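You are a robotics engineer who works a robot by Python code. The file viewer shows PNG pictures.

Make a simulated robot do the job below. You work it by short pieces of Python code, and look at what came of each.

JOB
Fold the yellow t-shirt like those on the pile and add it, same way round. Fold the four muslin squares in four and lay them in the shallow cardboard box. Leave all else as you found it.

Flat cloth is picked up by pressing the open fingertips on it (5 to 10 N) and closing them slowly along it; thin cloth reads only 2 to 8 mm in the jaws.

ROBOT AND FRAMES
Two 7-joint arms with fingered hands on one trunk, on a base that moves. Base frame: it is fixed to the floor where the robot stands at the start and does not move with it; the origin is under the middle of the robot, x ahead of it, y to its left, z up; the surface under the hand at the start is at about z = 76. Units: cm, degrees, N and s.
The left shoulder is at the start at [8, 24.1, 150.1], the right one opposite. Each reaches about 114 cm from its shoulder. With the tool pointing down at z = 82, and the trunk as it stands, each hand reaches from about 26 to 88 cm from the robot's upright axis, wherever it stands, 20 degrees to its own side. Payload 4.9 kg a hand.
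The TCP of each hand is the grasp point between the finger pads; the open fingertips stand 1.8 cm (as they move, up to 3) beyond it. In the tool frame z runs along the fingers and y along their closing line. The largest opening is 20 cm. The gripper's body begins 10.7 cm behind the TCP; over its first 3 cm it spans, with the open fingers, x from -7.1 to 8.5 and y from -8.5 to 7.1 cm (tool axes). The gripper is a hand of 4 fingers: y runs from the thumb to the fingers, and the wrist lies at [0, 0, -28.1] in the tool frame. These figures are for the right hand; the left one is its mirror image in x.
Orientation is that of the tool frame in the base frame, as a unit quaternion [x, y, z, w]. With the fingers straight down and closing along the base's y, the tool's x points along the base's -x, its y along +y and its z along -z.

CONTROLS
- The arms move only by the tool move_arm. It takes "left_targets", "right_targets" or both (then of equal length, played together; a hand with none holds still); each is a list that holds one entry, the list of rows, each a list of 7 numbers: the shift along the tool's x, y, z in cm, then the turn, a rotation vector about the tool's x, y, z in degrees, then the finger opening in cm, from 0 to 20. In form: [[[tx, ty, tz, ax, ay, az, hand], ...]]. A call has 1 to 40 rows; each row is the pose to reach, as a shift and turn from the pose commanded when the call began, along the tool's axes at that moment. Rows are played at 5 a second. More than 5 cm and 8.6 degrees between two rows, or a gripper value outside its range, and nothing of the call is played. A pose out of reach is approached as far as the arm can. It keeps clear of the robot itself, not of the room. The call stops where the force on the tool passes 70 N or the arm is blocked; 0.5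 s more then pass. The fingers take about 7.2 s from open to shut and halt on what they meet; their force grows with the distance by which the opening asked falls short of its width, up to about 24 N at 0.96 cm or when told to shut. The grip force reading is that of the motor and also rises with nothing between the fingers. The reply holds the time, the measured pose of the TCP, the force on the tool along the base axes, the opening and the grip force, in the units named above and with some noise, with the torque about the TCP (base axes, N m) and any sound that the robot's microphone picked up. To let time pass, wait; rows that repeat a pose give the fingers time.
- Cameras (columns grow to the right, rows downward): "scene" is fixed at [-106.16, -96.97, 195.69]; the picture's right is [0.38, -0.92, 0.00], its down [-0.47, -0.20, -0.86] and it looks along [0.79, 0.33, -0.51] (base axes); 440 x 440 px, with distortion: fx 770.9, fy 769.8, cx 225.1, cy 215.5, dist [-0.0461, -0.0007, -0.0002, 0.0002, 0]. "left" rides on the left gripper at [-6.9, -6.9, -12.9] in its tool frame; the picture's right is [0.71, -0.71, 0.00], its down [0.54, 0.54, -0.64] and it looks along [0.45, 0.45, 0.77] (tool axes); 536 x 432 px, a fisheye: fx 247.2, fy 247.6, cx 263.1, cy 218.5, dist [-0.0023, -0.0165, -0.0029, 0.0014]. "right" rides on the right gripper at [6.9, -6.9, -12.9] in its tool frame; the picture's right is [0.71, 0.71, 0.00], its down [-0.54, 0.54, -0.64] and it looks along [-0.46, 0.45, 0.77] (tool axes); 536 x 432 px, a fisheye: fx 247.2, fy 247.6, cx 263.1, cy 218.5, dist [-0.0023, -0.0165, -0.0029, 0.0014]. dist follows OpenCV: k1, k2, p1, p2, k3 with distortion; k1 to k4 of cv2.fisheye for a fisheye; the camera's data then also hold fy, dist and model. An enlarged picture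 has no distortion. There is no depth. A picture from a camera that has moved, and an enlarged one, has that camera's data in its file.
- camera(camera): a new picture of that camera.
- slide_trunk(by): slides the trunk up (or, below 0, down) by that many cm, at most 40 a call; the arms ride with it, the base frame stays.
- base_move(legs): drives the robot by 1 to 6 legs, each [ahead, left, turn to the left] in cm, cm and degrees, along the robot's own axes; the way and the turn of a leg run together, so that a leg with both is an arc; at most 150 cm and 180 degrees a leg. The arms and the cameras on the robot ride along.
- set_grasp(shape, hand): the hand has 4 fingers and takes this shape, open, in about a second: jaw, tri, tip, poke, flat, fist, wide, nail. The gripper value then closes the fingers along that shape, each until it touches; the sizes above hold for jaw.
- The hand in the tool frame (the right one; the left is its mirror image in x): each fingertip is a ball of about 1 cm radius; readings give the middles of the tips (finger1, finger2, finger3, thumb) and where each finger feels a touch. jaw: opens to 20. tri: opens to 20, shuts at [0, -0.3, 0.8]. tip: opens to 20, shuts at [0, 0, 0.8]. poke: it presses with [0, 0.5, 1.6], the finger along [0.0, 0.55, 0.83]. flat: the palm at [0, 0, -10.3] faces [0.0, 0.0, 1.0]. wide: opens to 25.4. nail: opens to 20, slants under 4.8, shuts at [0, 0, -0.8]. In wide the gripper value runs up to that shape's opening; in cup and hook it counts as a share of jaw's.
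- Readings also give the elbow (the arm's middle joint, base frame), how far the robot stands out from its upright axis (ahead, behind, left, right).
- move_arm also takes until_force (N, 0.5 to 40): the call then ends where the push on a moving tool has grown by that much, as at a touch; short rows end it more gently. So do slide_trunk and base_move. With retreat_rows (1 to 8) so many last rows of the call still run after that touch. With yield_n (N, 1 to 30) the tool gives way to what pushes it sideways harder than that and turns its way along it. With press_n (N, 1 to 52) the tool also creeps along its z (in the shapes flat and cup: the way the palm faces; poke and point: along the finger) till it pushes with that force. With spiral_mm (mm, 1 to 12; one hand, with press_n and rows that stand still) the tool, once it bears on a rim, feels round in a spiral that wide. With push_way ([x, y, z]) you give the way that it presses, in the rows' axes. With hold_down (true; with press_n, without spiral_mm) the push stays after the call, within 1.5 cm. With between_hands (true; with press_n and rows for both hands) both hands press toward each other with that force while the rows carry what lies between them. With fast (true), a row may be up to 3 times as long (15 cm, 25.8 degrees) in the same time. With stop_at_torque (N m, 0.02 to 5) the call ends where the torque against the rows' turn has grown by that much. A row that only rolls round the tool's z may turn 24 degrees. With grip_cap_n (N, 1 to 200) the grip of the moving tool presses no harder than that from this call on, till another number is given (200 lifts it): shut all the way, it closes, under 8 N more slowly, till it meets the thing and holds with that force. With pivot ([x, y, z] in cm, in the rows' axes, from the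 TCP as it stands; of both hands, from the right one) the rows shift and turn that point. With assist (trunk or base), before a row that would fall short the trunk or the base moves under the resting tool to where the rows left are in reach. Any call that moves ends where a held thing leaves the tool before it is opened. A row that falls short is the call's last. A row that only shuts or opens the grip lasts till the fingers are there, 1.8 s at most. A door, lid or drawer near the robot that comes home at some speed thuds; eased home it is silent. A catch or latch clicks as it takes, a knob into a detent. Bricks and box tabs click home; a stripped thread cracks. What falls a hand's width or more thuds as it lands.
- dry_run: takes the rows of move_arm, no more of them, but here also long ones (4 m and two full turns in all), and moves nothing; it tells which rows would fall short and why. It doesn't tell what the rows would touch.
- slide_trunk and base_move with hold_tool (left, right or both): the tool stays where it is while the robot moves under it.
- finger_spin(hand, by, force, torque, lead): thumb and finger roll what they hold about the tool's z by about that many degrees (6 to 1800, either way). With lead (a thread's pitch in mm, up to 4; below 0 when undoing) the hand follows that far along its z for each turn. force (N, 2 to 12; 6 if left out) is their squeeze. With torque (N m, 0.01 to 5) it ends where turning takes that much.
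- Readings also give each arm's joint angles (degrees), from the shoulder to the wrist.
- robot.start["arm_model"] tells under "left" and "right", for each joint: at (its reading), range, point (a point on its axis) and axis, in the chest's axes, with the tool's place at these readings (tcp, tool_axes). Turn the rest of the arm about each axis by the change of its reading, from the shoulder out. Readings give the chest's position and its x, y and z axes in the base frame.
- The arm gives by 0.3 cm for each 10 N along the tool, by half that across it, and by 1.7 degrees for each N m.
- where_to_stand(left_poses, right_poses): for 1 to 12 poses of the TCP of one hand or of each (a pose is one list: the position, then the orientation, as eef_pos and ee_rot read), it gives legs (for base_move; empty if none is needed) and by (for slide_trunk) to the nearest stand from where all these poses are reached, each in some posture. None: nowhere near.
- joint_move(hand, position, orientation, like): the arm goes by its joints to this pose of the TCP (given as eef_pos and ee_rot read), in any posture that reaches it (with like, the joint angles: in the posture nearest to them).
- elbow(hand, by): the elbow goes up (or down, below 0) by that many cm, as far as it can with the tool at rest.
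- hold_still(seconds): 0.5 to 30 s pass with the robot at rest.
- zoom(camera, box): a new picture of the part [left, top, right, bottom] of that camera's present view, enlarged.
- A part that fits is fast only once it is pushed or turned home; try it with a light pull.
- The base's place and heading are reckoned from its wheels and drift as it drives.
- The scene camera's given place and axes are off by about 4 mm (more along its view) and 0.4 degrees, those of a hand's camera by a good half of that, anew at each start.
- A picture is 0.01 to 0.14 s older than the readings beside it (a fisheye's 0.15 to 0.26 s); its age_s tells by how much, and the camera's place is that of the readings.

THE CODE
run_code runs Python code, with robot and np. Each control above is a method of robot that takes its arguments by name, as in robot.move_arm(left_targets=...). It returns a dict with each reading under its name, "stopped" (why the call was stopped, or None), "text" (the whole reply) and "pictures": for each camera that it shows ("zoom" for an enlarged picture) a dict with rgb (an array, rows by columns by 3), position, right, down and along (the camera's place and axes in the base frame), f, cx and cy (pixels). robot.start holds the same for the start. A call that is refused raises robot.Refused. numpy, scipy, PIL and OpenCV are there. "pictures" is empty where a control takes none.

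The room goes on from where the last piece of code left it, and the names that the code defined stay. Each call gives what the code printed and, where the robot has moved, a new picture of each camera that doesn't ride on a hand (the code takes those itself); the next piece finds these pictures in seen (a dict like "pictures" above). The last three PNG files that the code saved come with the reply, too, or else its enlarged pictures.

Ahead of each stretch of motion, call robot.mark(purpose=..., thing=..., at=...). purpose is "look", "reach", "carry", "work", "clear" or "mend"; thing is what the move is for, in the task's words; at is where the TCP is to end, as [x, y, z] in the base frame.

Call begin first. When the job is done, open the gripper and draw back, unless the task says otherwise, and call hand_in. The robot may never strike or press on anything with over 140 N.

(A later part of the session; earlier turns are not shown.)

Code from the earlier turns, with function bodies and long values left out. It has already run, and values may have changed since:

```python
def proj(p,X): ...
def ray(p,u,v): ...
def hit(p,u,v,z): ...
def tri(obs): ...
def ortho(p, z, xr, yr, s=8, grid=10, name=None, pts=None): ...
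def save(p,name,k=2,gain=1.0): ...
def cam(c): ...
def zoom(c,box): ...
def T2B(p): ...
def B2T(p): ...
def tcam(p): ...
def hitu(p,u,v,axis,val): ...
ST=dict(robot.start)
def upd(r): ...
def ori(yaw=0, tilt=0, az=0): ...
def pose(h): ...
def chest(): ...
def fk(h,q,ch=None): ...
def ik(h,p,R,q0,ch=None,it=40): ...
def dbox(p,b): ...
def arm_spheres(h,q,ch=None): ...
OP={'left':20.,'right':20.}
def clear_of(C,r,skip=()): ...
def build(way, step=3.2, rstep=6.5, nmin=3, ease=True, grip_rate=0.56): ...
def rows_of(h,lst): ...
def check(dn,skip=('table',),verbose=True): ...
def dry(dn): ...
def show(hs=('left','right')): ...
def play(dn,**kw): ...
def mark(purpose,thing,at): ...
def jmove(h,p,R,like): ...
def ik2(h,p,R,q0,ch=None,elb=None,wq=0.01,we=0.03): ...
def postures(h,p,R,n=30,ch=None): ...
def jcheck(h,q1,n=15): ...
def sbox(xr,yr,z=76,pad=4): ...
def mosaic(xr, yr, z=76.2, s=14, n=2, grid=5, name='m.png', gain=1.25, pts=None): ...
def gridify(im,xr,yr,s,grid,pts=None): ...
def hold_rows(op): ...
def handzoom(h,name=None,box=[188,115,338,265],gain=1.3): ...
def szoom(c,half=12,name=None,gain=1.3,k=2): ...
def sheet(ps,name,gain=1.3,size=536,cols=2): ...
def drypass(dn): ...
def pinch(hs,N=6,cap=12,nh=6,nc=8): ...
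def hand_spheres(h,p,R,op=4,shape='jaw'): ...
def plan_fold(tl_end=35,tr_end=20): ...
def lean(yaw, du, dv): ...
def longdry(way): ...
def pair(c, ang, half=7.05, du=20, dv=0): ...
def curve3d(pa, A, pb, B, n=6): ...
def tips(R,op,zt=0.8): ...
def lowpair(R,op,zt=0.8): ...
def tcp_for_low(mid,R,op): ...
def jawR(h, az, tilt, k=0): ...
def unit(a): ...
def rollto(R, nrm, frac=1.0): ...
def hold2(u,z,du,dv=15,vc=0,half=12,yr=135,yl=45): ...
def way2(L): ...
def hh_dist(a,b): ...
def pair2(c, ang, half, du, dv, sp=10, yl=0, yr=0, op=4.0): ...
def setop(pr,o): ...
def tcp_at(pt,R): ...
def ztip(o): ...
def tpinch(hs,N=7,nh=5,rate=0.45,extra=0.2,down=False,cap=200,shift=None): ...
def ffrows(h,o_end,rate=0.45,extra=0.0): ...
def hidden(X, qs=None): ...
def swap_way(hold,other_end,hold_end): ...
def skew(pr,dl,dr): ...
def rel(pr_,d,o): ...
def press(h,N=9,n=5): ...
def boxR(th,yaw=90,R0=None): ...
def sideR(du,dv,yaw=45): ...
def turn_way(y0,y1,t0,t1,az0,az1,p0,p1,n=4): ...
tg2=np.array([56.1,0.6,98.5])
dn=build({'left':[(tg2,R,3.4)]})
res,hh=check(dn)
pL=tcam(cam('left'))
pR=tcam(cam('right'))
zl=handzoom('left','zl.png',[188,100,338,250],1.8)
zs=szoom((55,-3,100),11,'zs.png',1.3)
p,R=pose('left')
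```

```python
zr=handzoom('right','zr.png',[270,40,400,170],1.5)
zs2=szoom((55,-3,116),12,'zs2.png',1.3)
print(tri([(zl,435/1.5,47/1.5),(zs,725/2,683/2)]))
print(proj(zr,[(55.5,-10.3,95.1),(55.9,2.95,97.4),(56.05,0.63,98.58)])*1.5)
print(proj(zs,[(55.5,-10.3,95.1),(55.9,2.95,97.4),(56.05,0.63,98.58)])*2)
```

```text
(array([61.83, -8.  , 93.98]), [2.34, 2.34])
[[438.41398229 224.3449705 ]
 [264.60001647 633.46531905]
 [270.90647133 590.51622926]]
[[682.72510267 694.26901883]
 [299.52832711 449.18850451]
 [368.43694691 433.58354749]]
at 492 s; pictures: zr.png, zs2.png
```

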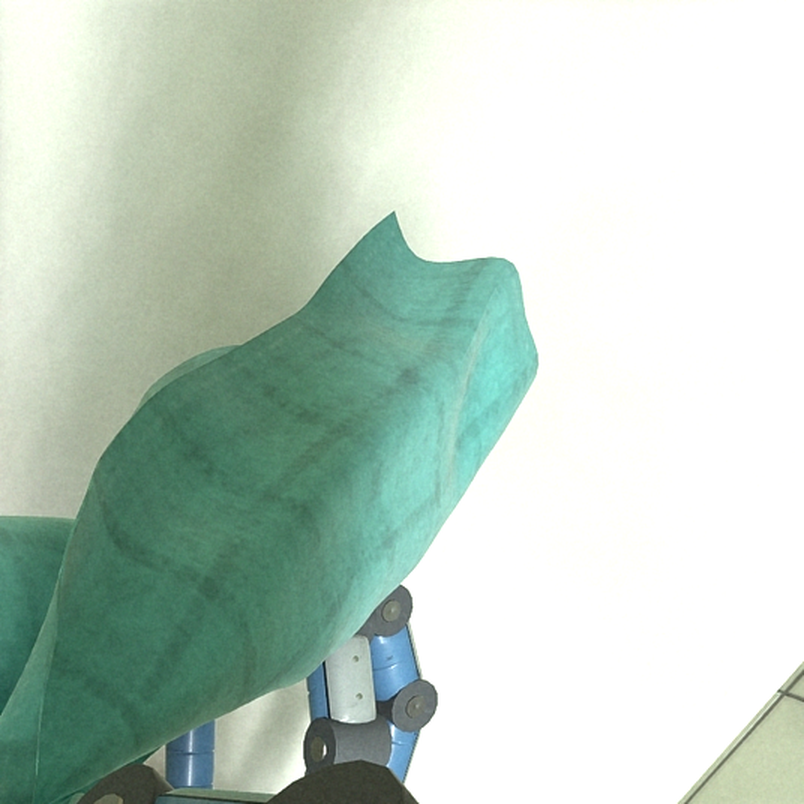

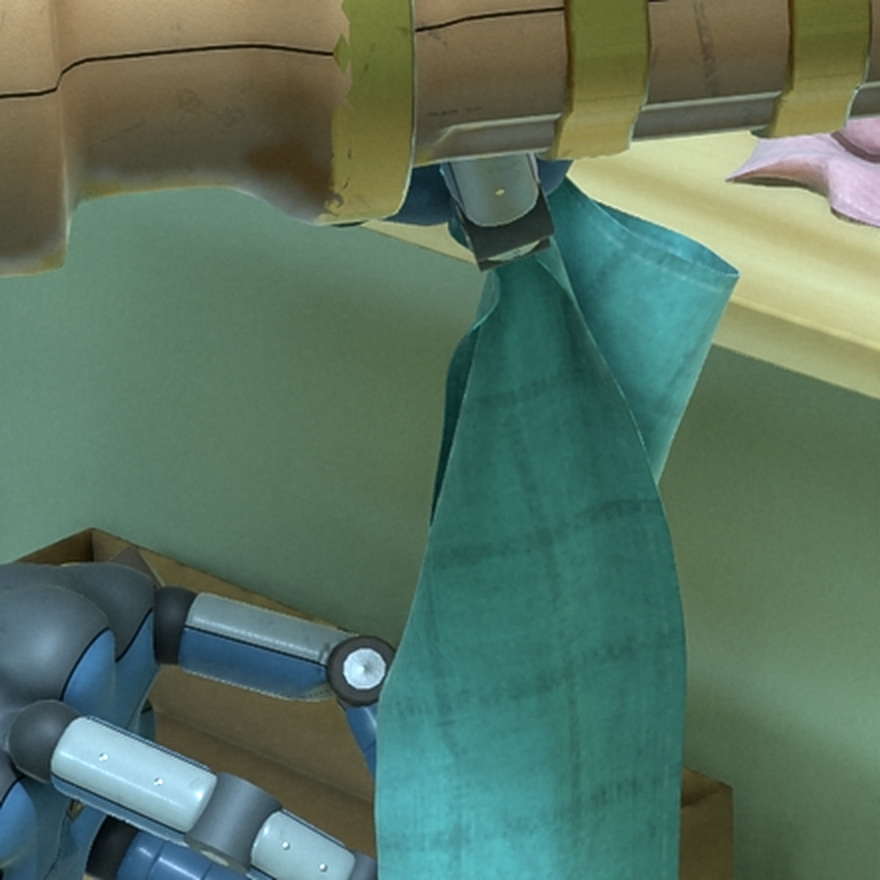

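```python
p,R=pose('left');nout=R.apply([-0.7071,-0.7071,0]);print(nout)
tg=p+1.9*nout
dn=build({'left':[(tg,R,3.2)]},step=0.7);check(dn)
mark('reach','teal muslin square',tg)
play(dn);show(['left'])
zl=handzoom('left','zl.png',[188,100,338,250],1.8)
zs=szoom((55,-3,100),11,'zs.png',1.3)
```

```text
[ 0.9492272   0.3145461  -0.00304967]
 check left hand (10.4, 'shelf', 4) arm (16.8, 'shelf', 4) ikerr 0 q [  51.   63. -120.   90.   -7.   20.  -75.]
 rows 5 hand-hand (19.1, 1)
 left: p[57.92  1.23 98.47] z[ 0.3  -0.9  -0.31] y[-0.74 -0.02 -0.67] open 3.24 grip 0.0 F[-2.3  2.2  0. ] elbow[ 24.  53. 128.] q[  52   63 -120   90   -8   20  -75]
 t 493.4 stopped None
at 494 s; pictures: scene, zl.png, zs.png
```

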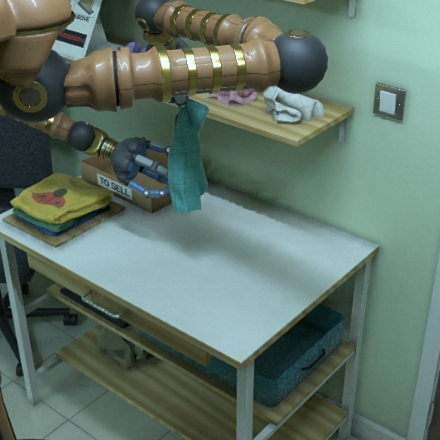

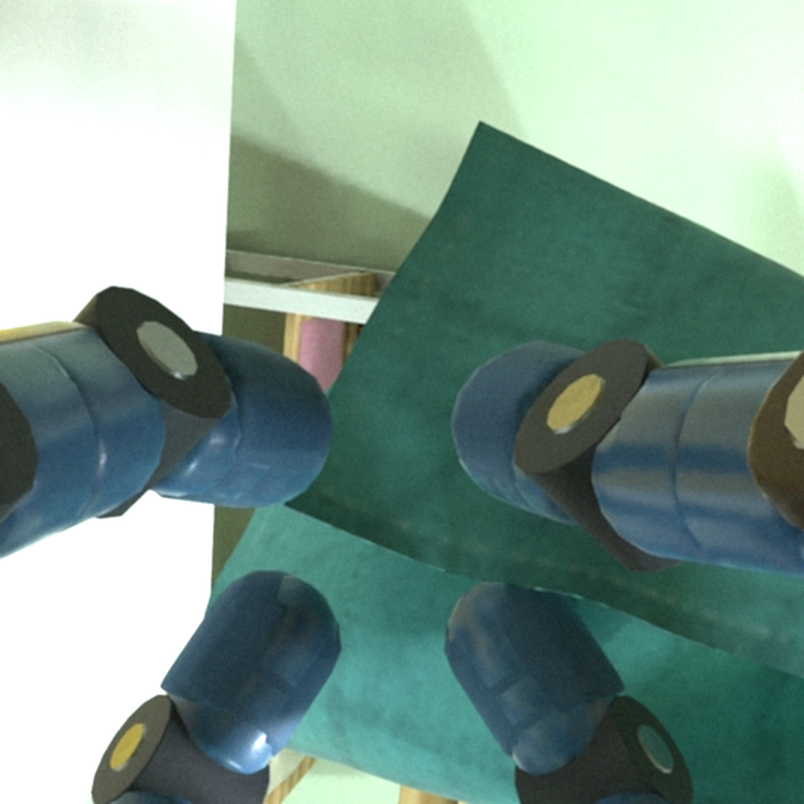

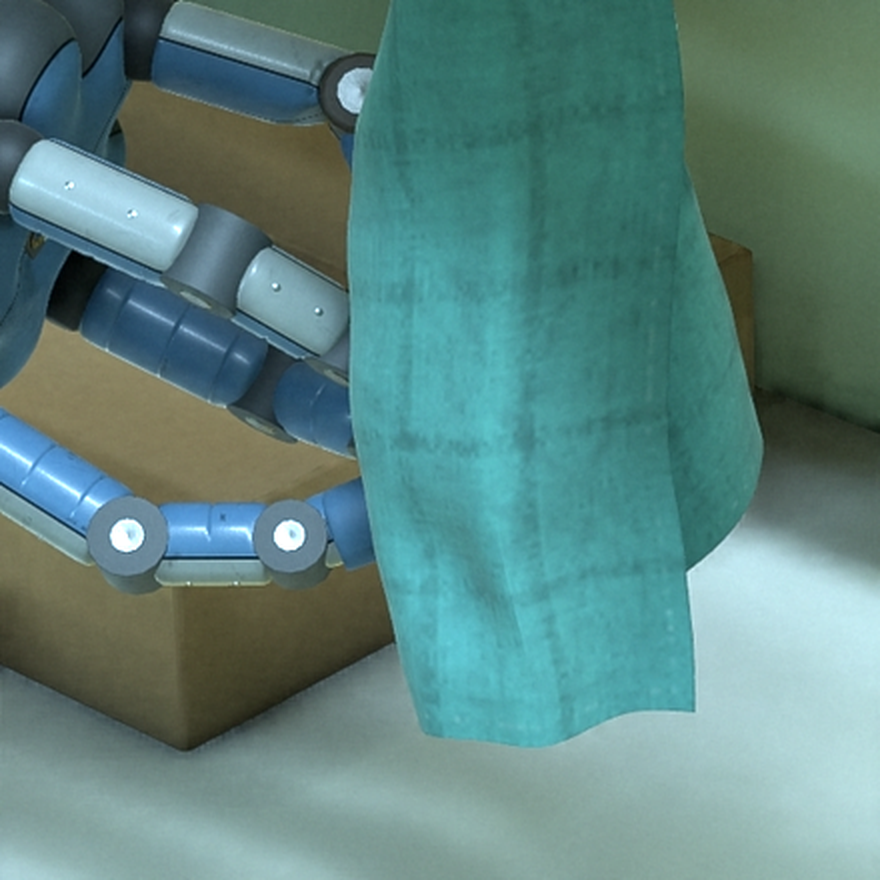

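```python
p,R=pose('left');zz=R.apply([0,0,1])
tg=p-5.5*zz-1.5*nout
dn=build({'left':[(tg,R,4.6)]},step=1.6);check(dn)
mark('mend','teal muslin square',tg)
play(dn);show(['left'])
zl=handzoom('left','zl.png',[188,100,338,250],1.8)
zs=szoom((55,-3,100),11,'zs.png',1.3)
zr=handzoom('right','zr.png',[270,60,400,190],1.5)
```

```text
check left hand (10.5, 'shelf', 0) arm (17.0, 'shelf', 0) ikerr 0 q [  59.   66. -123.   96.   -8.   20.  -75.]
 rows 6 hand-hand (19.2, 0)
 left: p[ 54.79   5.74 100.18] z[ 0.3  -0.9  -0.31] y[-0.74 -0.02 -0.67] open 4.56 grip 0.0 F[-1.4  2.1 -0.9] elbow[ 21.  57. 129.] q[  60   66 -123   96   -9   21  -75]
 t 495.2 stopped None
at 497 s; pictures: scene, zl.png, zs.png, zr.png
```

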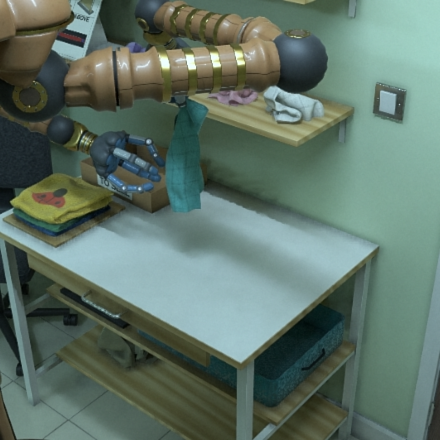

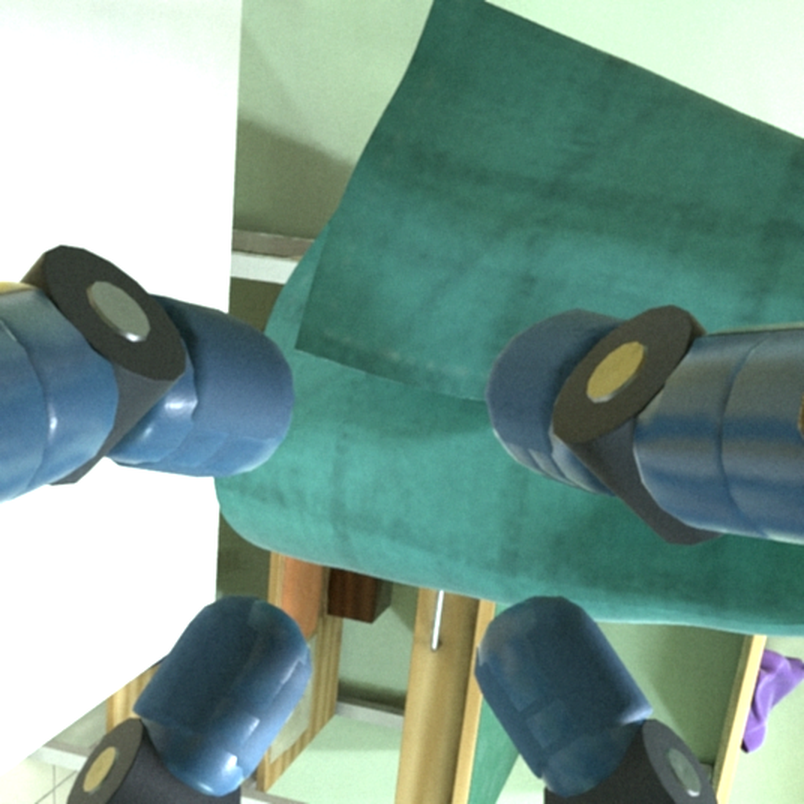

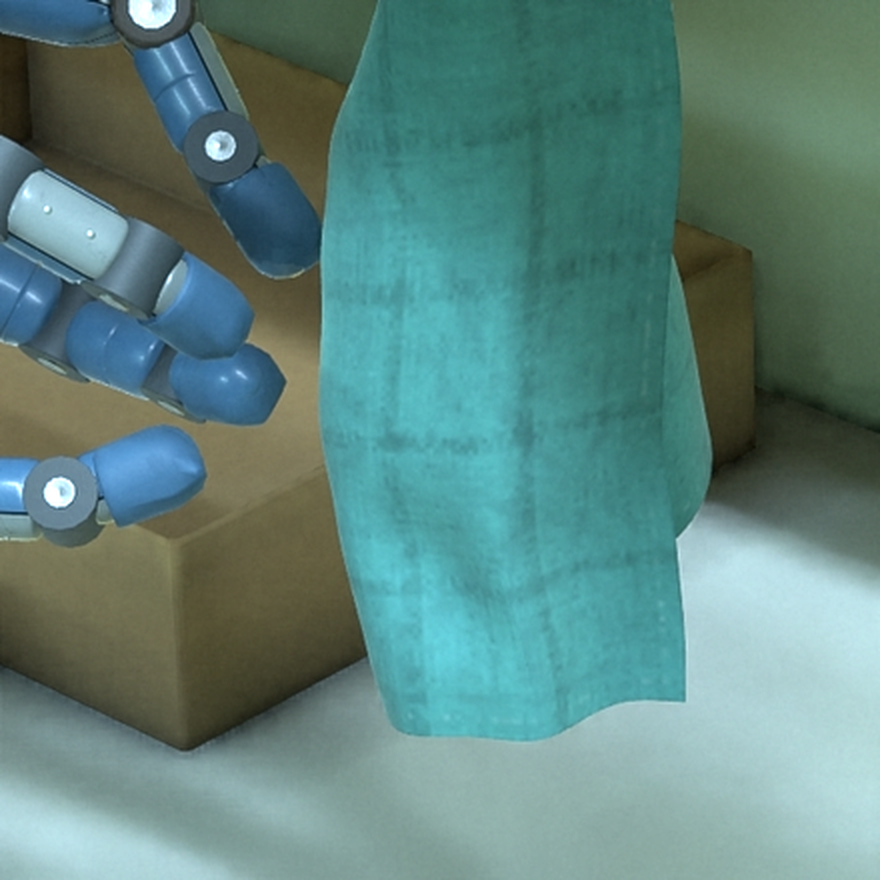

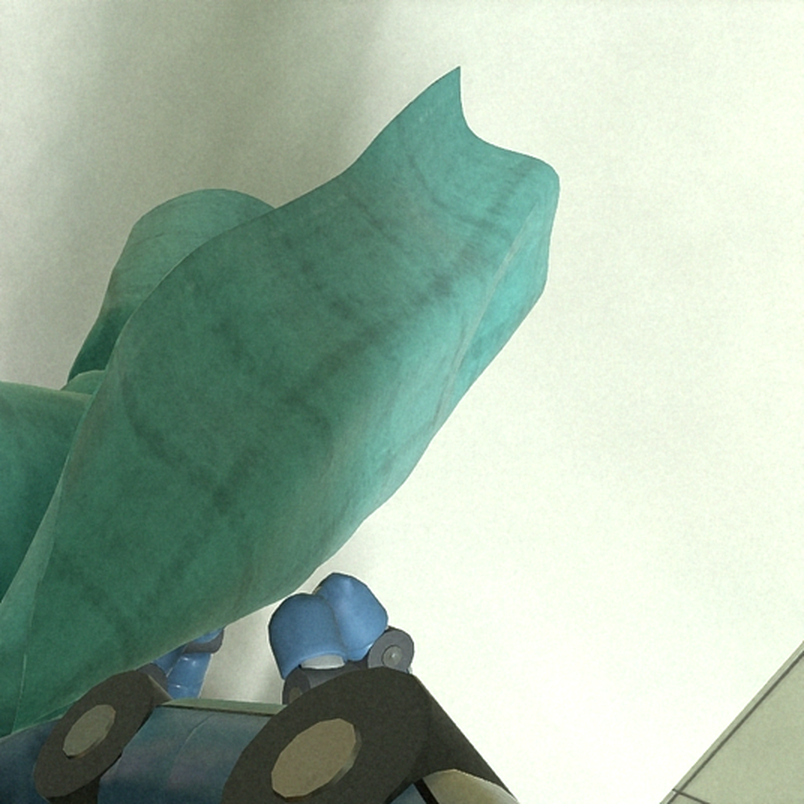

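```python
zlA=zl;zsA=zs;zrA=zr
print(proj(zl,[(55.9,2.95,97.4)])*1.5)
o,d=ray(zl,296/1.5,349/1.5);p,R=pose('left')
for t in range(16,28):
    X=o+t*d;x=R.inv().apply(X-p)
    print(t,X.round(1),'out',round(np.dot(X-p,nout),1),'z',round(x[2],1),'scene',(proj(zs,[X])*2).round(0),'right',(proj(zr,[X])*1.5).round(0))
print('P1',tri([(zs,686/2,701/2),(zr,459/1.5,67/1.5)]))
zl3=handzoom('left','zl3.png',[200,40,460,300],1.8)
cams=[(k,np.round(v['position'],1)) for k,v in globals().items() if isinstance(v,dict) and 'position' in v and 'rgb' in v and 55<v['position'][0]<75 and 8<v['position'][1]<35 and 95<v['position'][2]<112]
print(cams)
```

```text
[[293.86300564 438.00685658]]
16 [57.8  5.7 98.4] out 2.8 z 1.4 scene [[268. 356.]] right [[197. 583.]]
17 [57.6  4.8 98.1] out 2.4 z 2.3 scene [[291. 381.]] right [[211. 560.]]
18 [57.5  3.9 97.7] out 2.0 z 3.2 scene [[313. 406.]] right [[225. 535.]]
19 [57.3  3.  97.3] out 1.5 z 4.1 scene [[336. 430.]] right [[240. 510.]]
20 [57.2  2.1 97. ] out 1.1 z 5.0 scene [[359. 455.]] right [[255. 484.]]
21 [57.   1.1 96.6] out 0.7 z 5.9 scene [[381. 480.]] right [[270. 458.]]
22 [56.8  0.2 96.3] out 0.2 z 6.8 scene [[404. 505.]] right [[286. 430.]]
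23 [56.7 -0.7 95.9] out -0.2 z 7.7 scene [[427. 531.]] right [[303. 402.]]
24 [56.5 -1.6 95.6] out -0.7 z 8.6 scene [[450. 556.]] right [[320. 373.]]
25 [56.4 -2.6 95.2] out -1.1 z 9.5 scene [[474. 581.]] right [[337. 343.]]
26 [56.2 -3.5 94.9] out -1.5 z 10.4 scene [[497. 607.]] right [[355. 312.]]
27 [56.  -4.4 94.5] out -2.0 z 11.3 scene [[520. 633.]] right [[373. 281.]]
P1 (array([ 55.86, -10.09,  94.65]), [0.02, 0.02])
[('Lt', array([ 64.7,  13. , 106.4])), ('zl', array([ 60.3,  20.5, 104.1])), ('pL', array([ 61.6,  15.4, 102.4])), ('zl2', array([ 61.6,  15.4, 102.4])), ('zlA', array([ 60.3,  20.5, 104.1])), ('zl3', array([ 60.3,  20.5, 104.1]))]
at 497 s; pictures: zl3.png
```

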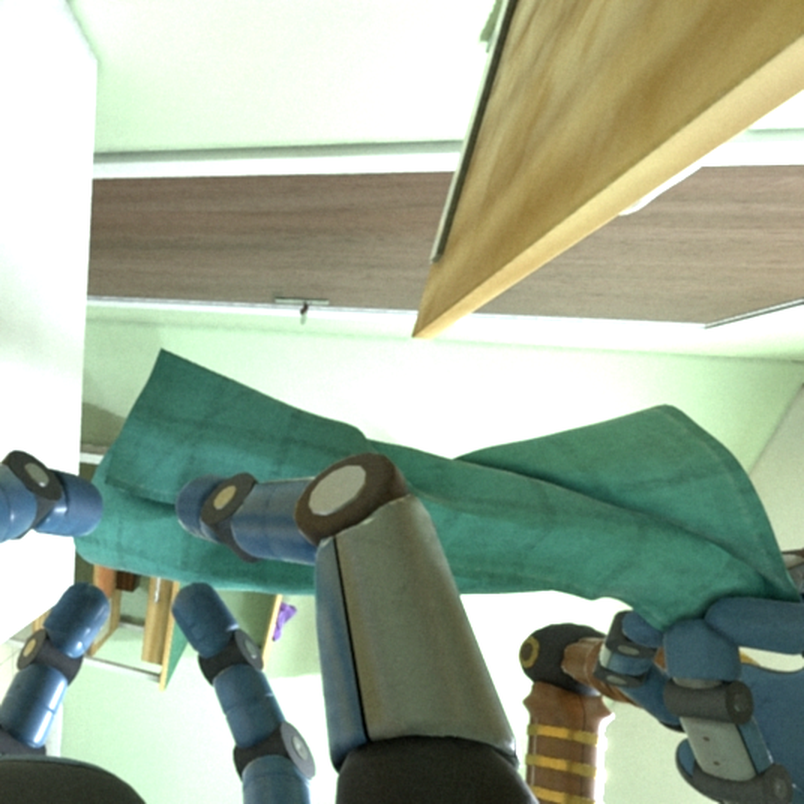

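```python
print('fold',tri([(zl3,163/1.5,349/1.5),(zr,200/1.5,190/1.5)]),tri([(zl3,163/1.5,349/1.5),(zs,700/2,500/2)]))
R=jawR('left',-58,74);zz=R.apply([0,0,1]);up=R.apply([0.7071,-0.7071,0]);print(up)
c=np.array([57.15,1.8,96.9]);tg=c+1.3*up-3.6*zz;print(tg)
dn=build({'left':[(tg,R,4.2)]},step=1.6,rstep=4);check(dn)
if drypass(dn):
    mark('reach','teal muslin square',tg)
    play(dn);show(['left'])
    zl=handzoom('left','zl.png',[188,100,338,250],1.8)
    zs=szoom((55,-3,100),11,'zs.png',1.3)
```

```text
fold (array([62.81, -5.82, 96.59]), [0.86, 0.86]) (array([63.02, -5.08, 96.41]), [0.81, 0.81])
[ 0.14606414 -0.23375149  0.96125248]
[55.50607546  4.4308292  99.1419227 ]
 check left hand (11.4, 'shelf', 0) arm (18.1, 'pile', 5) ikerr 0 q [  65.   56. -122.  101.  -10.    5.  -78.]
 rows 6 hand-hand (19.6, 5)
 left: p[55.56  4.43 99.19] z[ 0.51 -0.82 -0.27] y[-0.7  -0.21 -0.68] open 4.2 grip 0.1 F[-2.   3.4  0.3] elbow[ 15.  56. 123.] q[  66   56 -122  102  -10    6  -78]
 t 498.4 stopped None
at 498 s; pictures: scene, zl.png, zs.png
```

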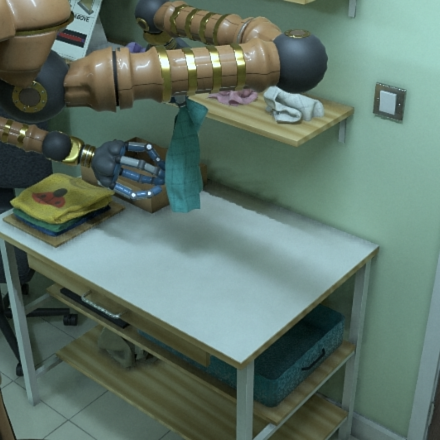

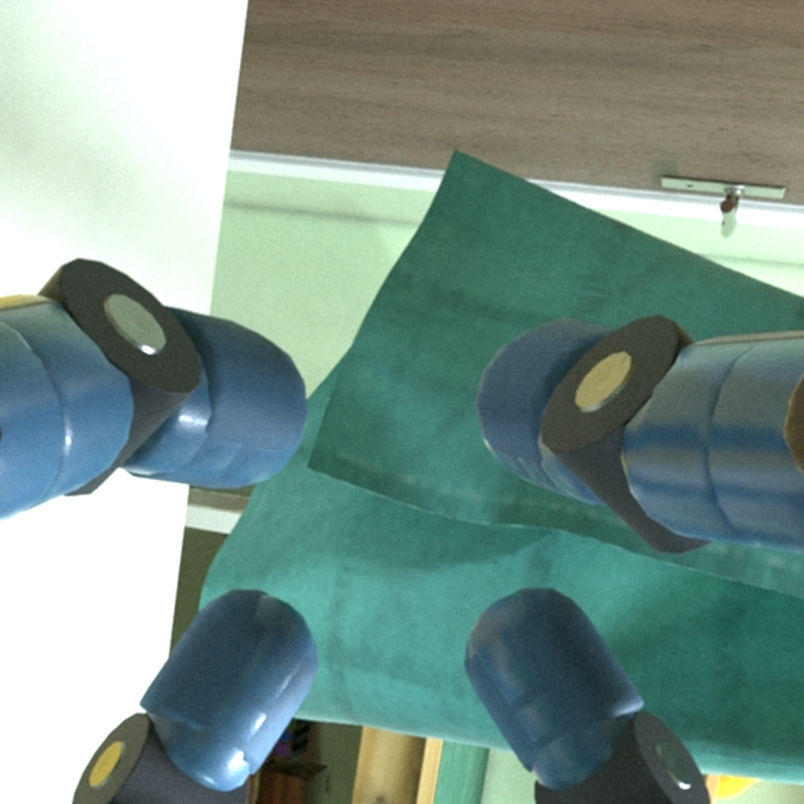

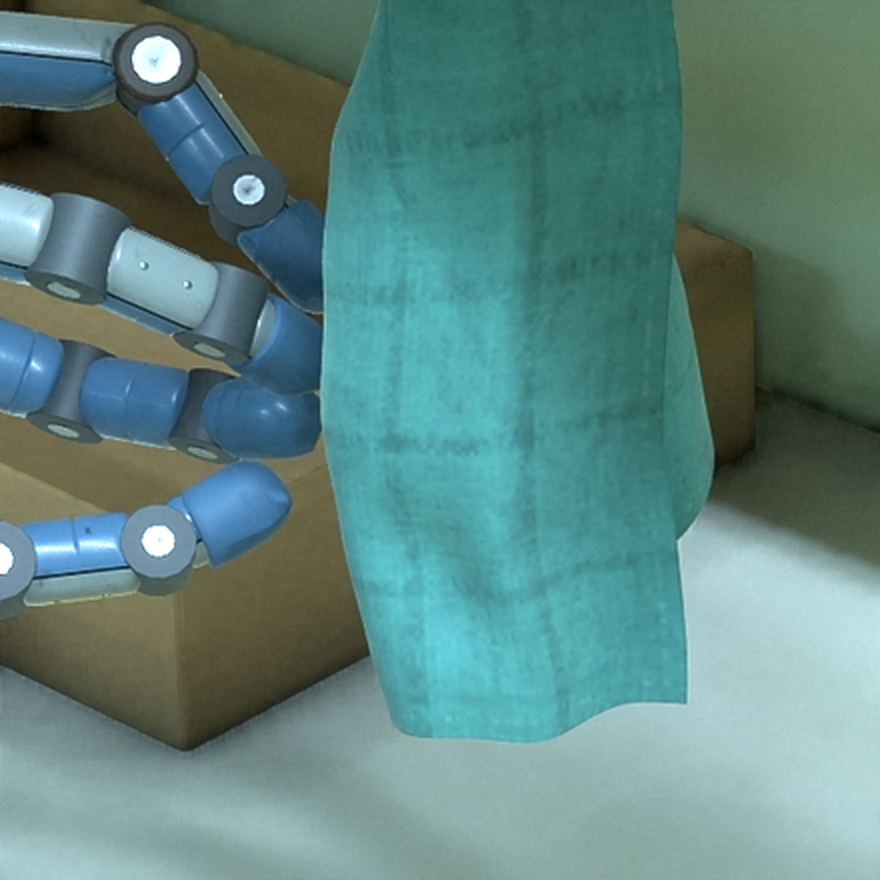

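```python
print('corner',tri([(zlA,296/1.5,349/1.5),(zl,307/1.5,467/1.5)]))
print('fold',tri([(zl3,163/1.5,349/1.5),(zl,456/1.5,150/1.5)]))
curve3d(zlA,np.array([(296,349),(390,381),(440,395),(485,402)])/1.5,zl,np.array([(307,467),(400,502),(460,520),(560,530),(680,565),(800,598)])/1.5,4)
print(zlA['position'],zl['position'])
```

```text
corner (array([56.85,  0.35, 96.32]), [0.02, 0.02])
fold (array([63.54, -4.84, 97.02]), [0.1, 0.1])
[197. 233.] 0 (array([56.85,  0.35, 96.32]), [0.02, 0.02])
[239. 247.] 20 (array([56.6 ,  0.14, 97.46]), [0.01, 0.01])
[280. 260.] 40 (array([5.641e+01, 2.000e-02, 9.864e+01]), [0.02, 0.02])
[323. 268.] 60 (array([56.4 ,  0.19, 99.86]), [0.02, 0.02])
[ 60.30338395  20.48868919 104.08      ] [ 57.36603247  20.12984894 102.7       ]
at 498 s; pictures: none, as the robot has not moved
```

```python
curve3d(zlA,np.array([(296,349),(312,285),(330,220),(365,145),(405,75),(433,3)])/1.5,zl,np.array([(307,467),(328,408),(351,348),(385,281),(429,207),(456,150)])/1.5,6)
print('middle layer bottom edge')
curve3d(zlA,np.array([(215,480),(265,330),(283,288),(305,255),(330,220)])/1.5,zl,np.array([(200,600),(210,565),(255,488),(305,402),(328,378),(351,348)])/1.5,5)
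# robot-side fold: rays
for nm,c_,px in [('zlA',zlA,(400/1.5,583/1.5)),('zl',zl,(400/1.5,730/1.5)),('scene',zs,(330/2,480/2))]:
    o,d=ray(c_,*px);print(nm,[(o+d*(v-o[1])/d[1]).round(1) for v in (2,0,-2,-4)])
```

```text
[197. 233.] 0 (array([56.85,  0.35, 96.32]), [0.02, 0.02])
[210. 184.] 34 (array([58.18,  0.74, 96.74]), [0.01, 0.01])
[225. 137.] 134 (array([ 59.77,   9.33, 100.11]), [0.0, 0.0])
[246.  92.] 133 (array([60.41,  6.38, 99.4 ]), [0.0, 0.0])
[271.  48.] 49 (array([  66.79, -103.22,   65.97]), [0.79, 0.79])
[289.   2.] 134 (array([63.16, -5.82, 96.48]), [0.01, 0.01])
middle layer bottom edge
[143. 320.] 149 (array([ 57.95,  12.74, 100.51]), [0.02, 0.02])
[158. 275.] 132 (array([57.91, 10.34, 99.64]), [0.0, 0.0])
[174. 229.] 109 (array([57.7 ,  5.35, 97.74]), [0.01, 0.01])
[193. 186.] 57 (array([ 54.13, -33.73,  82.63]), [0.11, 0.11])
[220. 147.] 137 (array([58.86, -3.55, 95.4 ]), [0.02, 0.02])
zlA [array([53.5,  2. , 99.2]), array([52.7,  0. , 98.6]), array([52. , -2. , 98.1]), array([51.2, -4. , 97.6])]
zl [array([53.,  2., 99.]), array([52.5,  0. , 98.6]), array([52. , -2. , 98.1]), array([51.5, -4. , 97.7])]
scene [array([56. ,  2. , 96.8]), array([53.9, -0. , 98.4]), array([51.8, -2. , 99.9]), array([ 49.7,  -4. , 101.5])]
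at 498 s; pictures: none, as the robot has not moved
```

```python
R=jawR('left',-56,75);zz=R.apply([0,0,1])
f=np.array([0.79,-0.61,0]);m_=np.array([0.61,0.79,0]);hem=np.array([56.55,0.1,97.9])
pre=hem-1.6*f+0.35*m_+[0,0,0.25]-0.8*zz;tg=hem+2.6*f+0.35*m_-0.8*zz
dn=build({'left':[(pre,R,4.0),(tg,R,3.8)]},step=1.3,rstep=4);check(dn)
if drypass(dn):
    mark('reach','teal muslin square',tg)
    play(dn);show(['left'])
    zl=handzoom('left','zl.png',[188,100,338,250],1.8)
    zs=szoom((55,-3,100),11,'zs.png',1.3)
    print(proj(zl,[(56.85,0.35,96.32),(56.41,0.02,98.64)])*1.5)
```

```text
check left hand (12.0, 'shelf', 7) arm (17.4, 'pile', 2) ikerr 0 q [  59.   51. -117.   96.  -11.    2.  -79.]
 rows 8 hand-hand (18.9, 7)
 left: p[58.41 -0.63 98.06] z[ 0.54 -0.8  -0.26] y[-0.69 -0.24 -0.68] open 3.75 grip 0.2 F[-2.1  2.6  0.3] elbow[ 18.  51. 120.] q[  60   51 -118   97  -12    3  -78]
 t 500.4 stopped None
[[244.1224953  680.49535376]
 [411.99262945 740.25216459]]
at 502 s; pictures: scene, zl.png, zs.png
```

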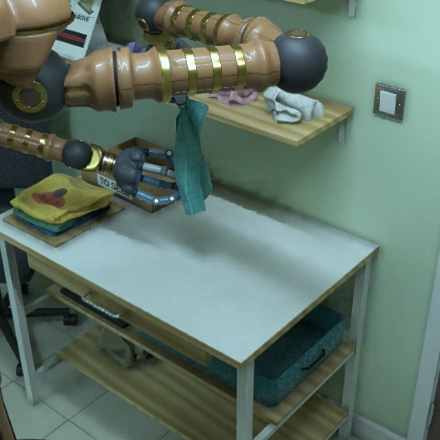

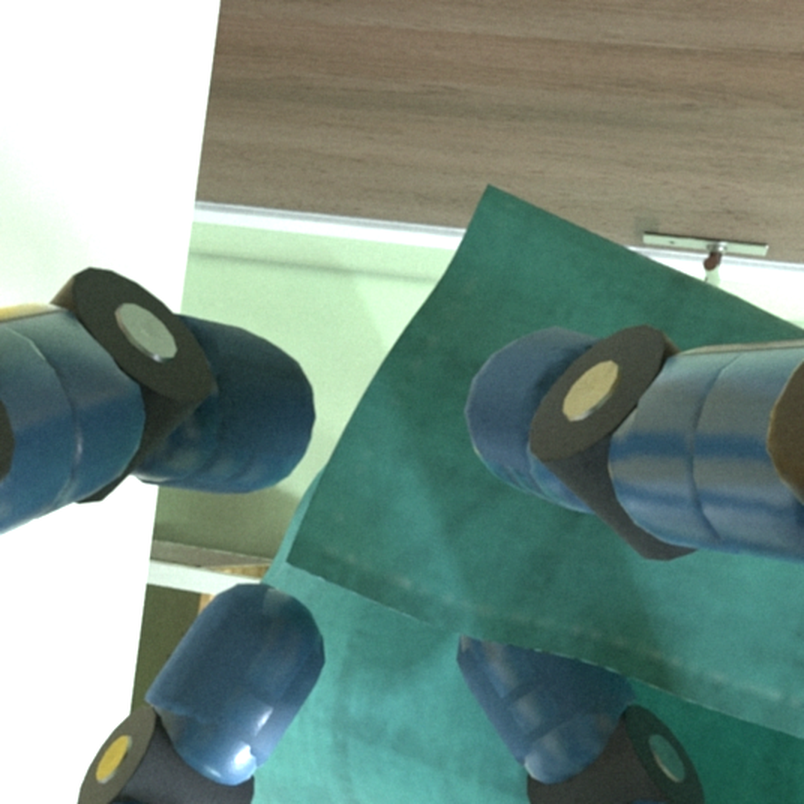

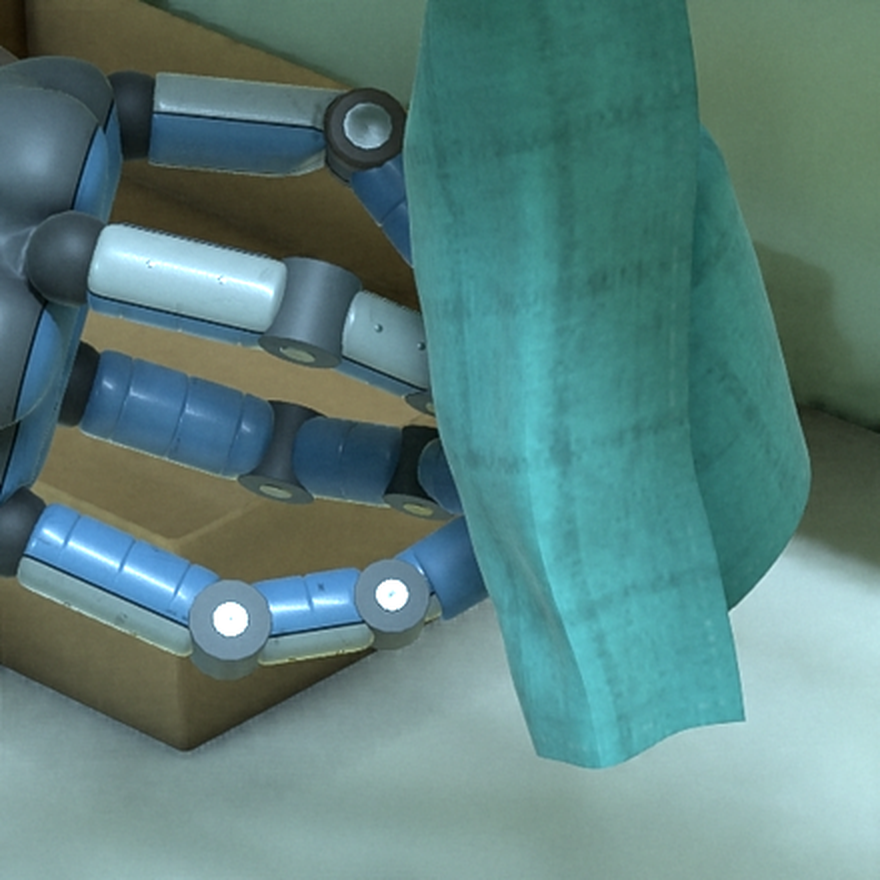

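```python
p,R=pose('left')
ops=[3.2,2.6,2.0,1.4,0.8,0.3,0,0,0,0]
rows=[(p+np.array([0,0,0.6])*min(1,(i+1)/4)+0.4*zz*min(1,(i+1)/4),R,o) for i,o in enumerate(ops)]
mark('reach','teal muslin square',rows[-1][0])
play({'left':rows});show(['left'])
zl=handzoom('left','zl.png',[188,115,338,265],1.8)
zs=szoom((55,-3,100),11,'zs.png',1.3)
```

```text
left: p[58.58 -0.91 98.55] z[ 0.54 -0.8  -0.26] y[-0.69 -0.24 -0.68] open 1.2 grip 24.5 F[-1.5  2.6  0.6] elbow[ 18.  51. 120.] q[  59   51 -118   97  -12    2  -78]
 t 504.2 stopped None
at 505 s; pictures: scene, zl.png, zs.png
```

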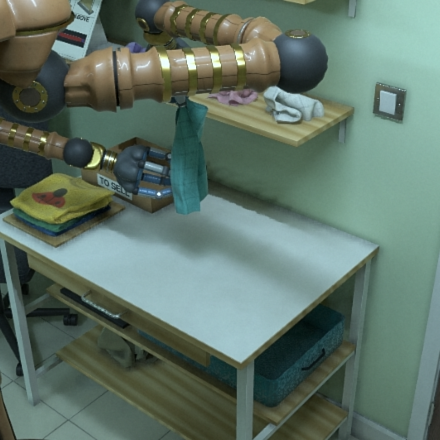

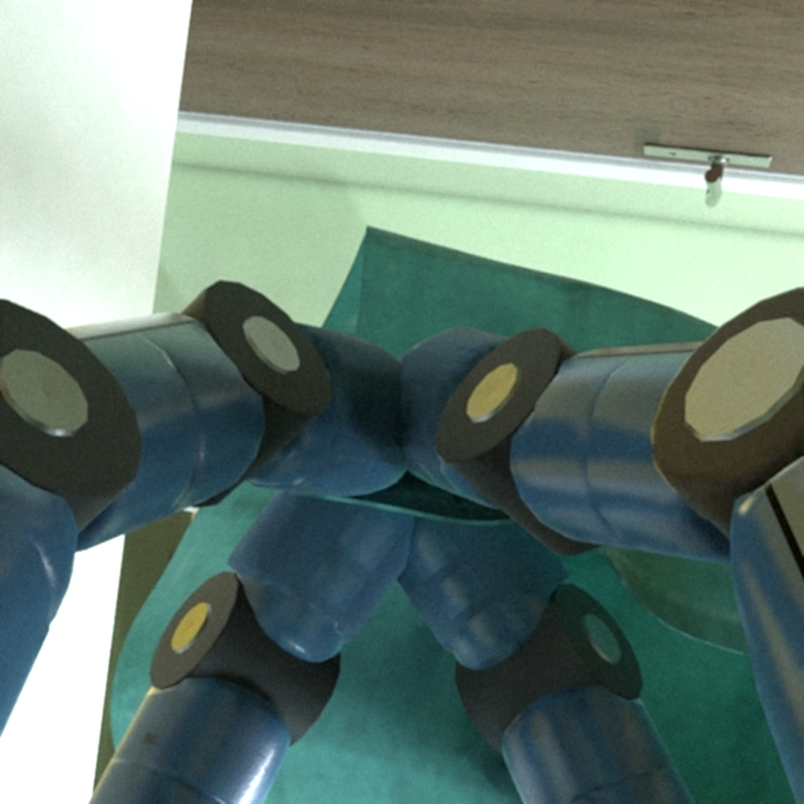

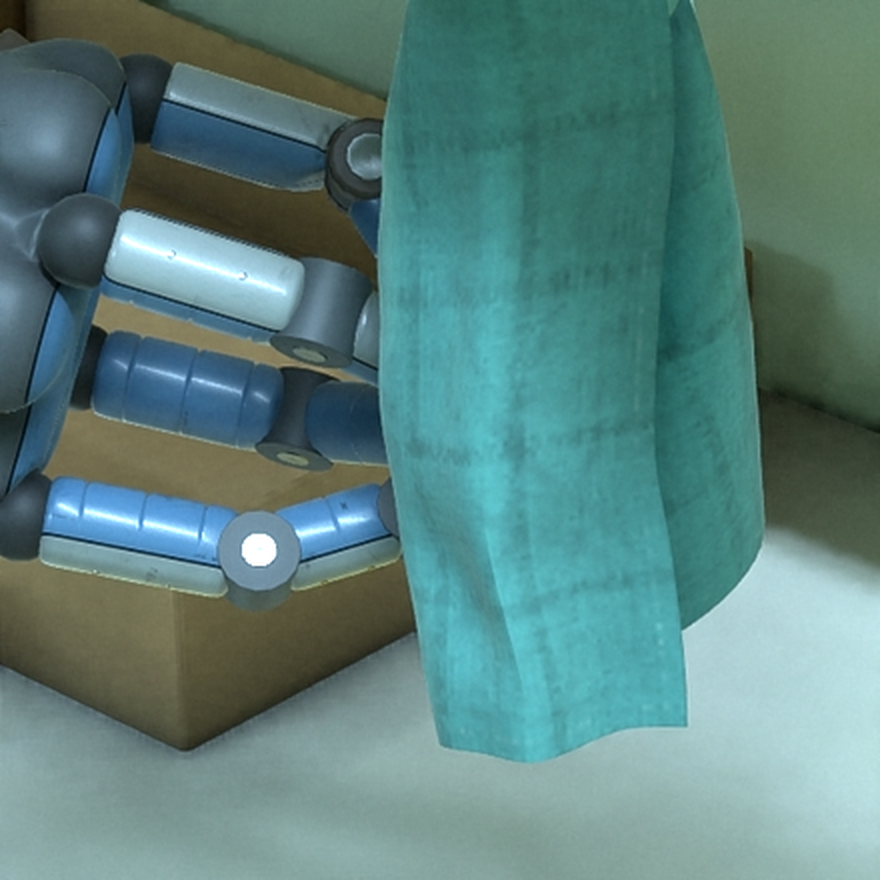

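```python
OP['left']=0;OP['right']=0
RL1=jawR('left',-62,58);RL2=ori(62,36,-62);RL3=ori(42,24,-55)
RR0=pose('right')[1]
way={'left':[((57,5.5,105),RL1,0),((54.5,8.5,114),RL2,0),((53,8,122),RL3,0)],
     'right':[((53.5,-10,123),ori(65,30,35),0),((53,-14,119),ori(78,32,45),0),((52.5,-14,114),ori(90,35,55),0)]}
dn=build(way,step=3.0);check(dn);print([round(float(np.linalg.norm(a[0]-b[0])),1) for a,b in zip(dn['left'],dn['right'])])
print(drypass(dn))
```

```text
check left hand (7.1, 'shelf', 3) arm (20.1, 'pile', 0) ikerr 21.4 q [  20.  123. -145.  125.  -21.    8.  -21.]
 check right hand (12.3, 'shelf', 12) arm (23.7, 'upshelf', 7) ikerr 0 q [  64.   83. -104.  125.   70.  -48. -115.]
 rows 13 hand-hand (14.4, 9)
[26.4, 25.3, 24.6, 23.9, 23.5, 23.4, 23.5, 23.1, 22.6, 22.5, 22.8, 23.2, 23.4]
True
at 505 s; pictures: scene
```

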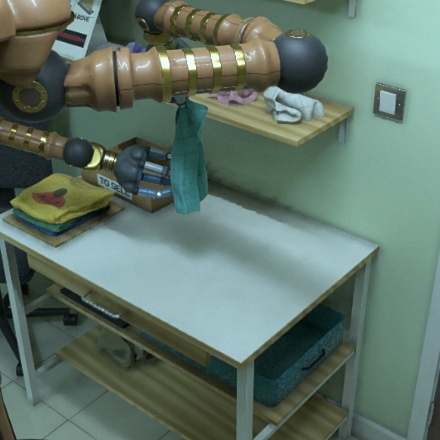

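```python
print(dry(dn))
q=np.array(ST['left_joint angles'],float)
for p_,R_,o_ in dn['left']:
    q,e=ik2('left',p_,R_,q);x,Rx,pts,_=fk('left',q);print(p_.round(1),q.round(0),round(e,2),'elbow',pts[3].round(0))
```

```text
every row is in reach
left fingertips at the last pose, as now bent (base frame): [[54.0, -7.2, 121.6], [52.7, -6.8, 121.3], [51.9, -7.8, 121.4], [53.6, -8.4, 121.9]]
right fingertips at the last pose, as now bent (base frame): [[46.7, -28.9, 113.5], [45.7, -27.6, 113.6], [46.8, -26.9, 114.3], [47.8, -28.4, 114.1]]
[58.4  0.3 99.5] [  58.   56. -119.   99.   -9.    0.  -76.] 0.0 elbow [ 20.  53. 123.]
[ 57.9   2.5 101.3] [  56.   66. -121.  103.   -5.   -2.  -72.] 0.0 elbow [ 23.  56. 129.]
[ 57.4   4.3 103.3] [  53.   75. -124.  107.   -1.   -4.  -69.] 0.0 elbow [ 26.  57. 136.]
[ 56.9   5.6 105.3] [  50.   85. -126.  110.    3.   -4.  -66.] 0.0 elbow [ 29.  57. 143.]
[ 56.3   6.7 107.4] [  47.   94. -128.  113.    7.   -6.  -64.] 0.0 elbow [ 31.  55. 150.]
[ 55.7   7.6 109.6] [  43.  103. -131.  116.   10.   -6.  -61.] 0.0 elbow [ 32.  53. 157.]
[ 55.    8.3 111.9] [  39.  112. -134.  118.   13.   -5.  -59.] 0.0 elbow [ 33.  49. 163.]
[ 54.5   8.5 114. ] [  33.  120. -138.  119.   17.   -3.  -57.] 0.01 elbow [ 33.  44. 170.]
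[ 54.1   8.5 116. ] [  33.  123. -136.  121.   67.   -5. -110.] 0.42 elbow [ 32.  44. 171.]
[ 53.7   8.4 118. ] [  37.  122. -128.  121.   92.  -15. -140.] 0.07 elbow [ 31.  46. 171.]
[ 53.3   8.3 119.9] [  38.  123. -124.  122.   97.  -21. -148.] 0.01 elbow [ 30.  46. 172.]
[ 53.1   8.1 121.4] [  39.  123. -120.  122.   98.  -26. -151.] 0.0 elbow [ 30.  46. 172.]
[ 53.   8. 122.] [  39.  123. -118.  122.   98.  -28. -152.] 0.0 elbow [ 30.  46. 172.]
at 505 s; pictures: scene
```

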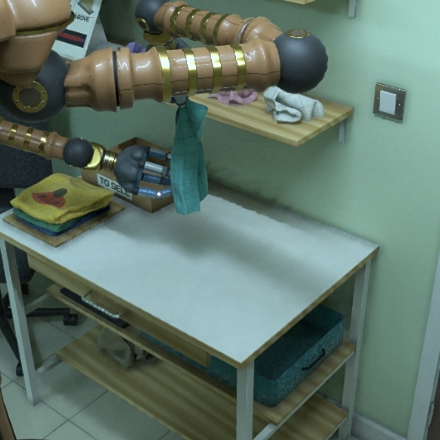

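```python
RL1=jawR('left',-60,52);RL2=ori(66,32,-60);RL3=ori(44,24,-55)
way={'left':[((56.5,4.5,104.5),RL1,0),((54,8,113.5),RL2,0),((53,8,122),RL3,0)],
     'right':[((53.5,-10,123),ori(65,30,35),0),((53,-14,119),ori(78,32,45),0),((52.5,-14,114),ori(90,35,55),0)]}
dn=build(way,step=3.0,rstep=5.5);check(dn)
if drypass(dn):
    mark('work','teal muslin square',(53,8,122))
    play(dn);show()
    pS=szoom((53,-3,108),26,'s.png',1.2)
    pL=tcam(cam('left'));save(pL,'l.png',1.6)
    pR=tcam(cam('right'));save(pR,'r.png',1.6)
```

```text
check left hand (7.7, 'shelf', 4) arm (19.8, 'pile', 0) ikerr 21.5 q [  20.  123. -145.  125.  -21.    8.  -19.]
 check right hand (12.3, 'shelf', 14) arm (23.7, 'upshelf', 8) ikerr 0 q [  64.   83. -104.  125.   70.  -48. -115.]
 rows 15 hand-hand (13.6, 10)
 left: p[ 52.98   7.96 121.93] z[ 0.24 -0.33 -0.92] y[-0.65  0.65 -0.4 ] open 1.2 grip 24.2 F[-0.3  0.8 -0.1] elbow[ 30.  55. 143.] q[  49   81  -87  123 -104   75   28]
 right: p[ 52.5  -13.9  114.06] z[ 0.33  0.48 -0.82] y[-0.94  0.09 -0.33] open 2.13 grip 24.4 F[0.5 1.  2. ] elbow[ 21. -62. 143.] q[  64   83 -104  126   70  -48 -114]
 t 512.0 stopped None
at 513 s; pictures: scene, s.png, l.png, r.png
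```

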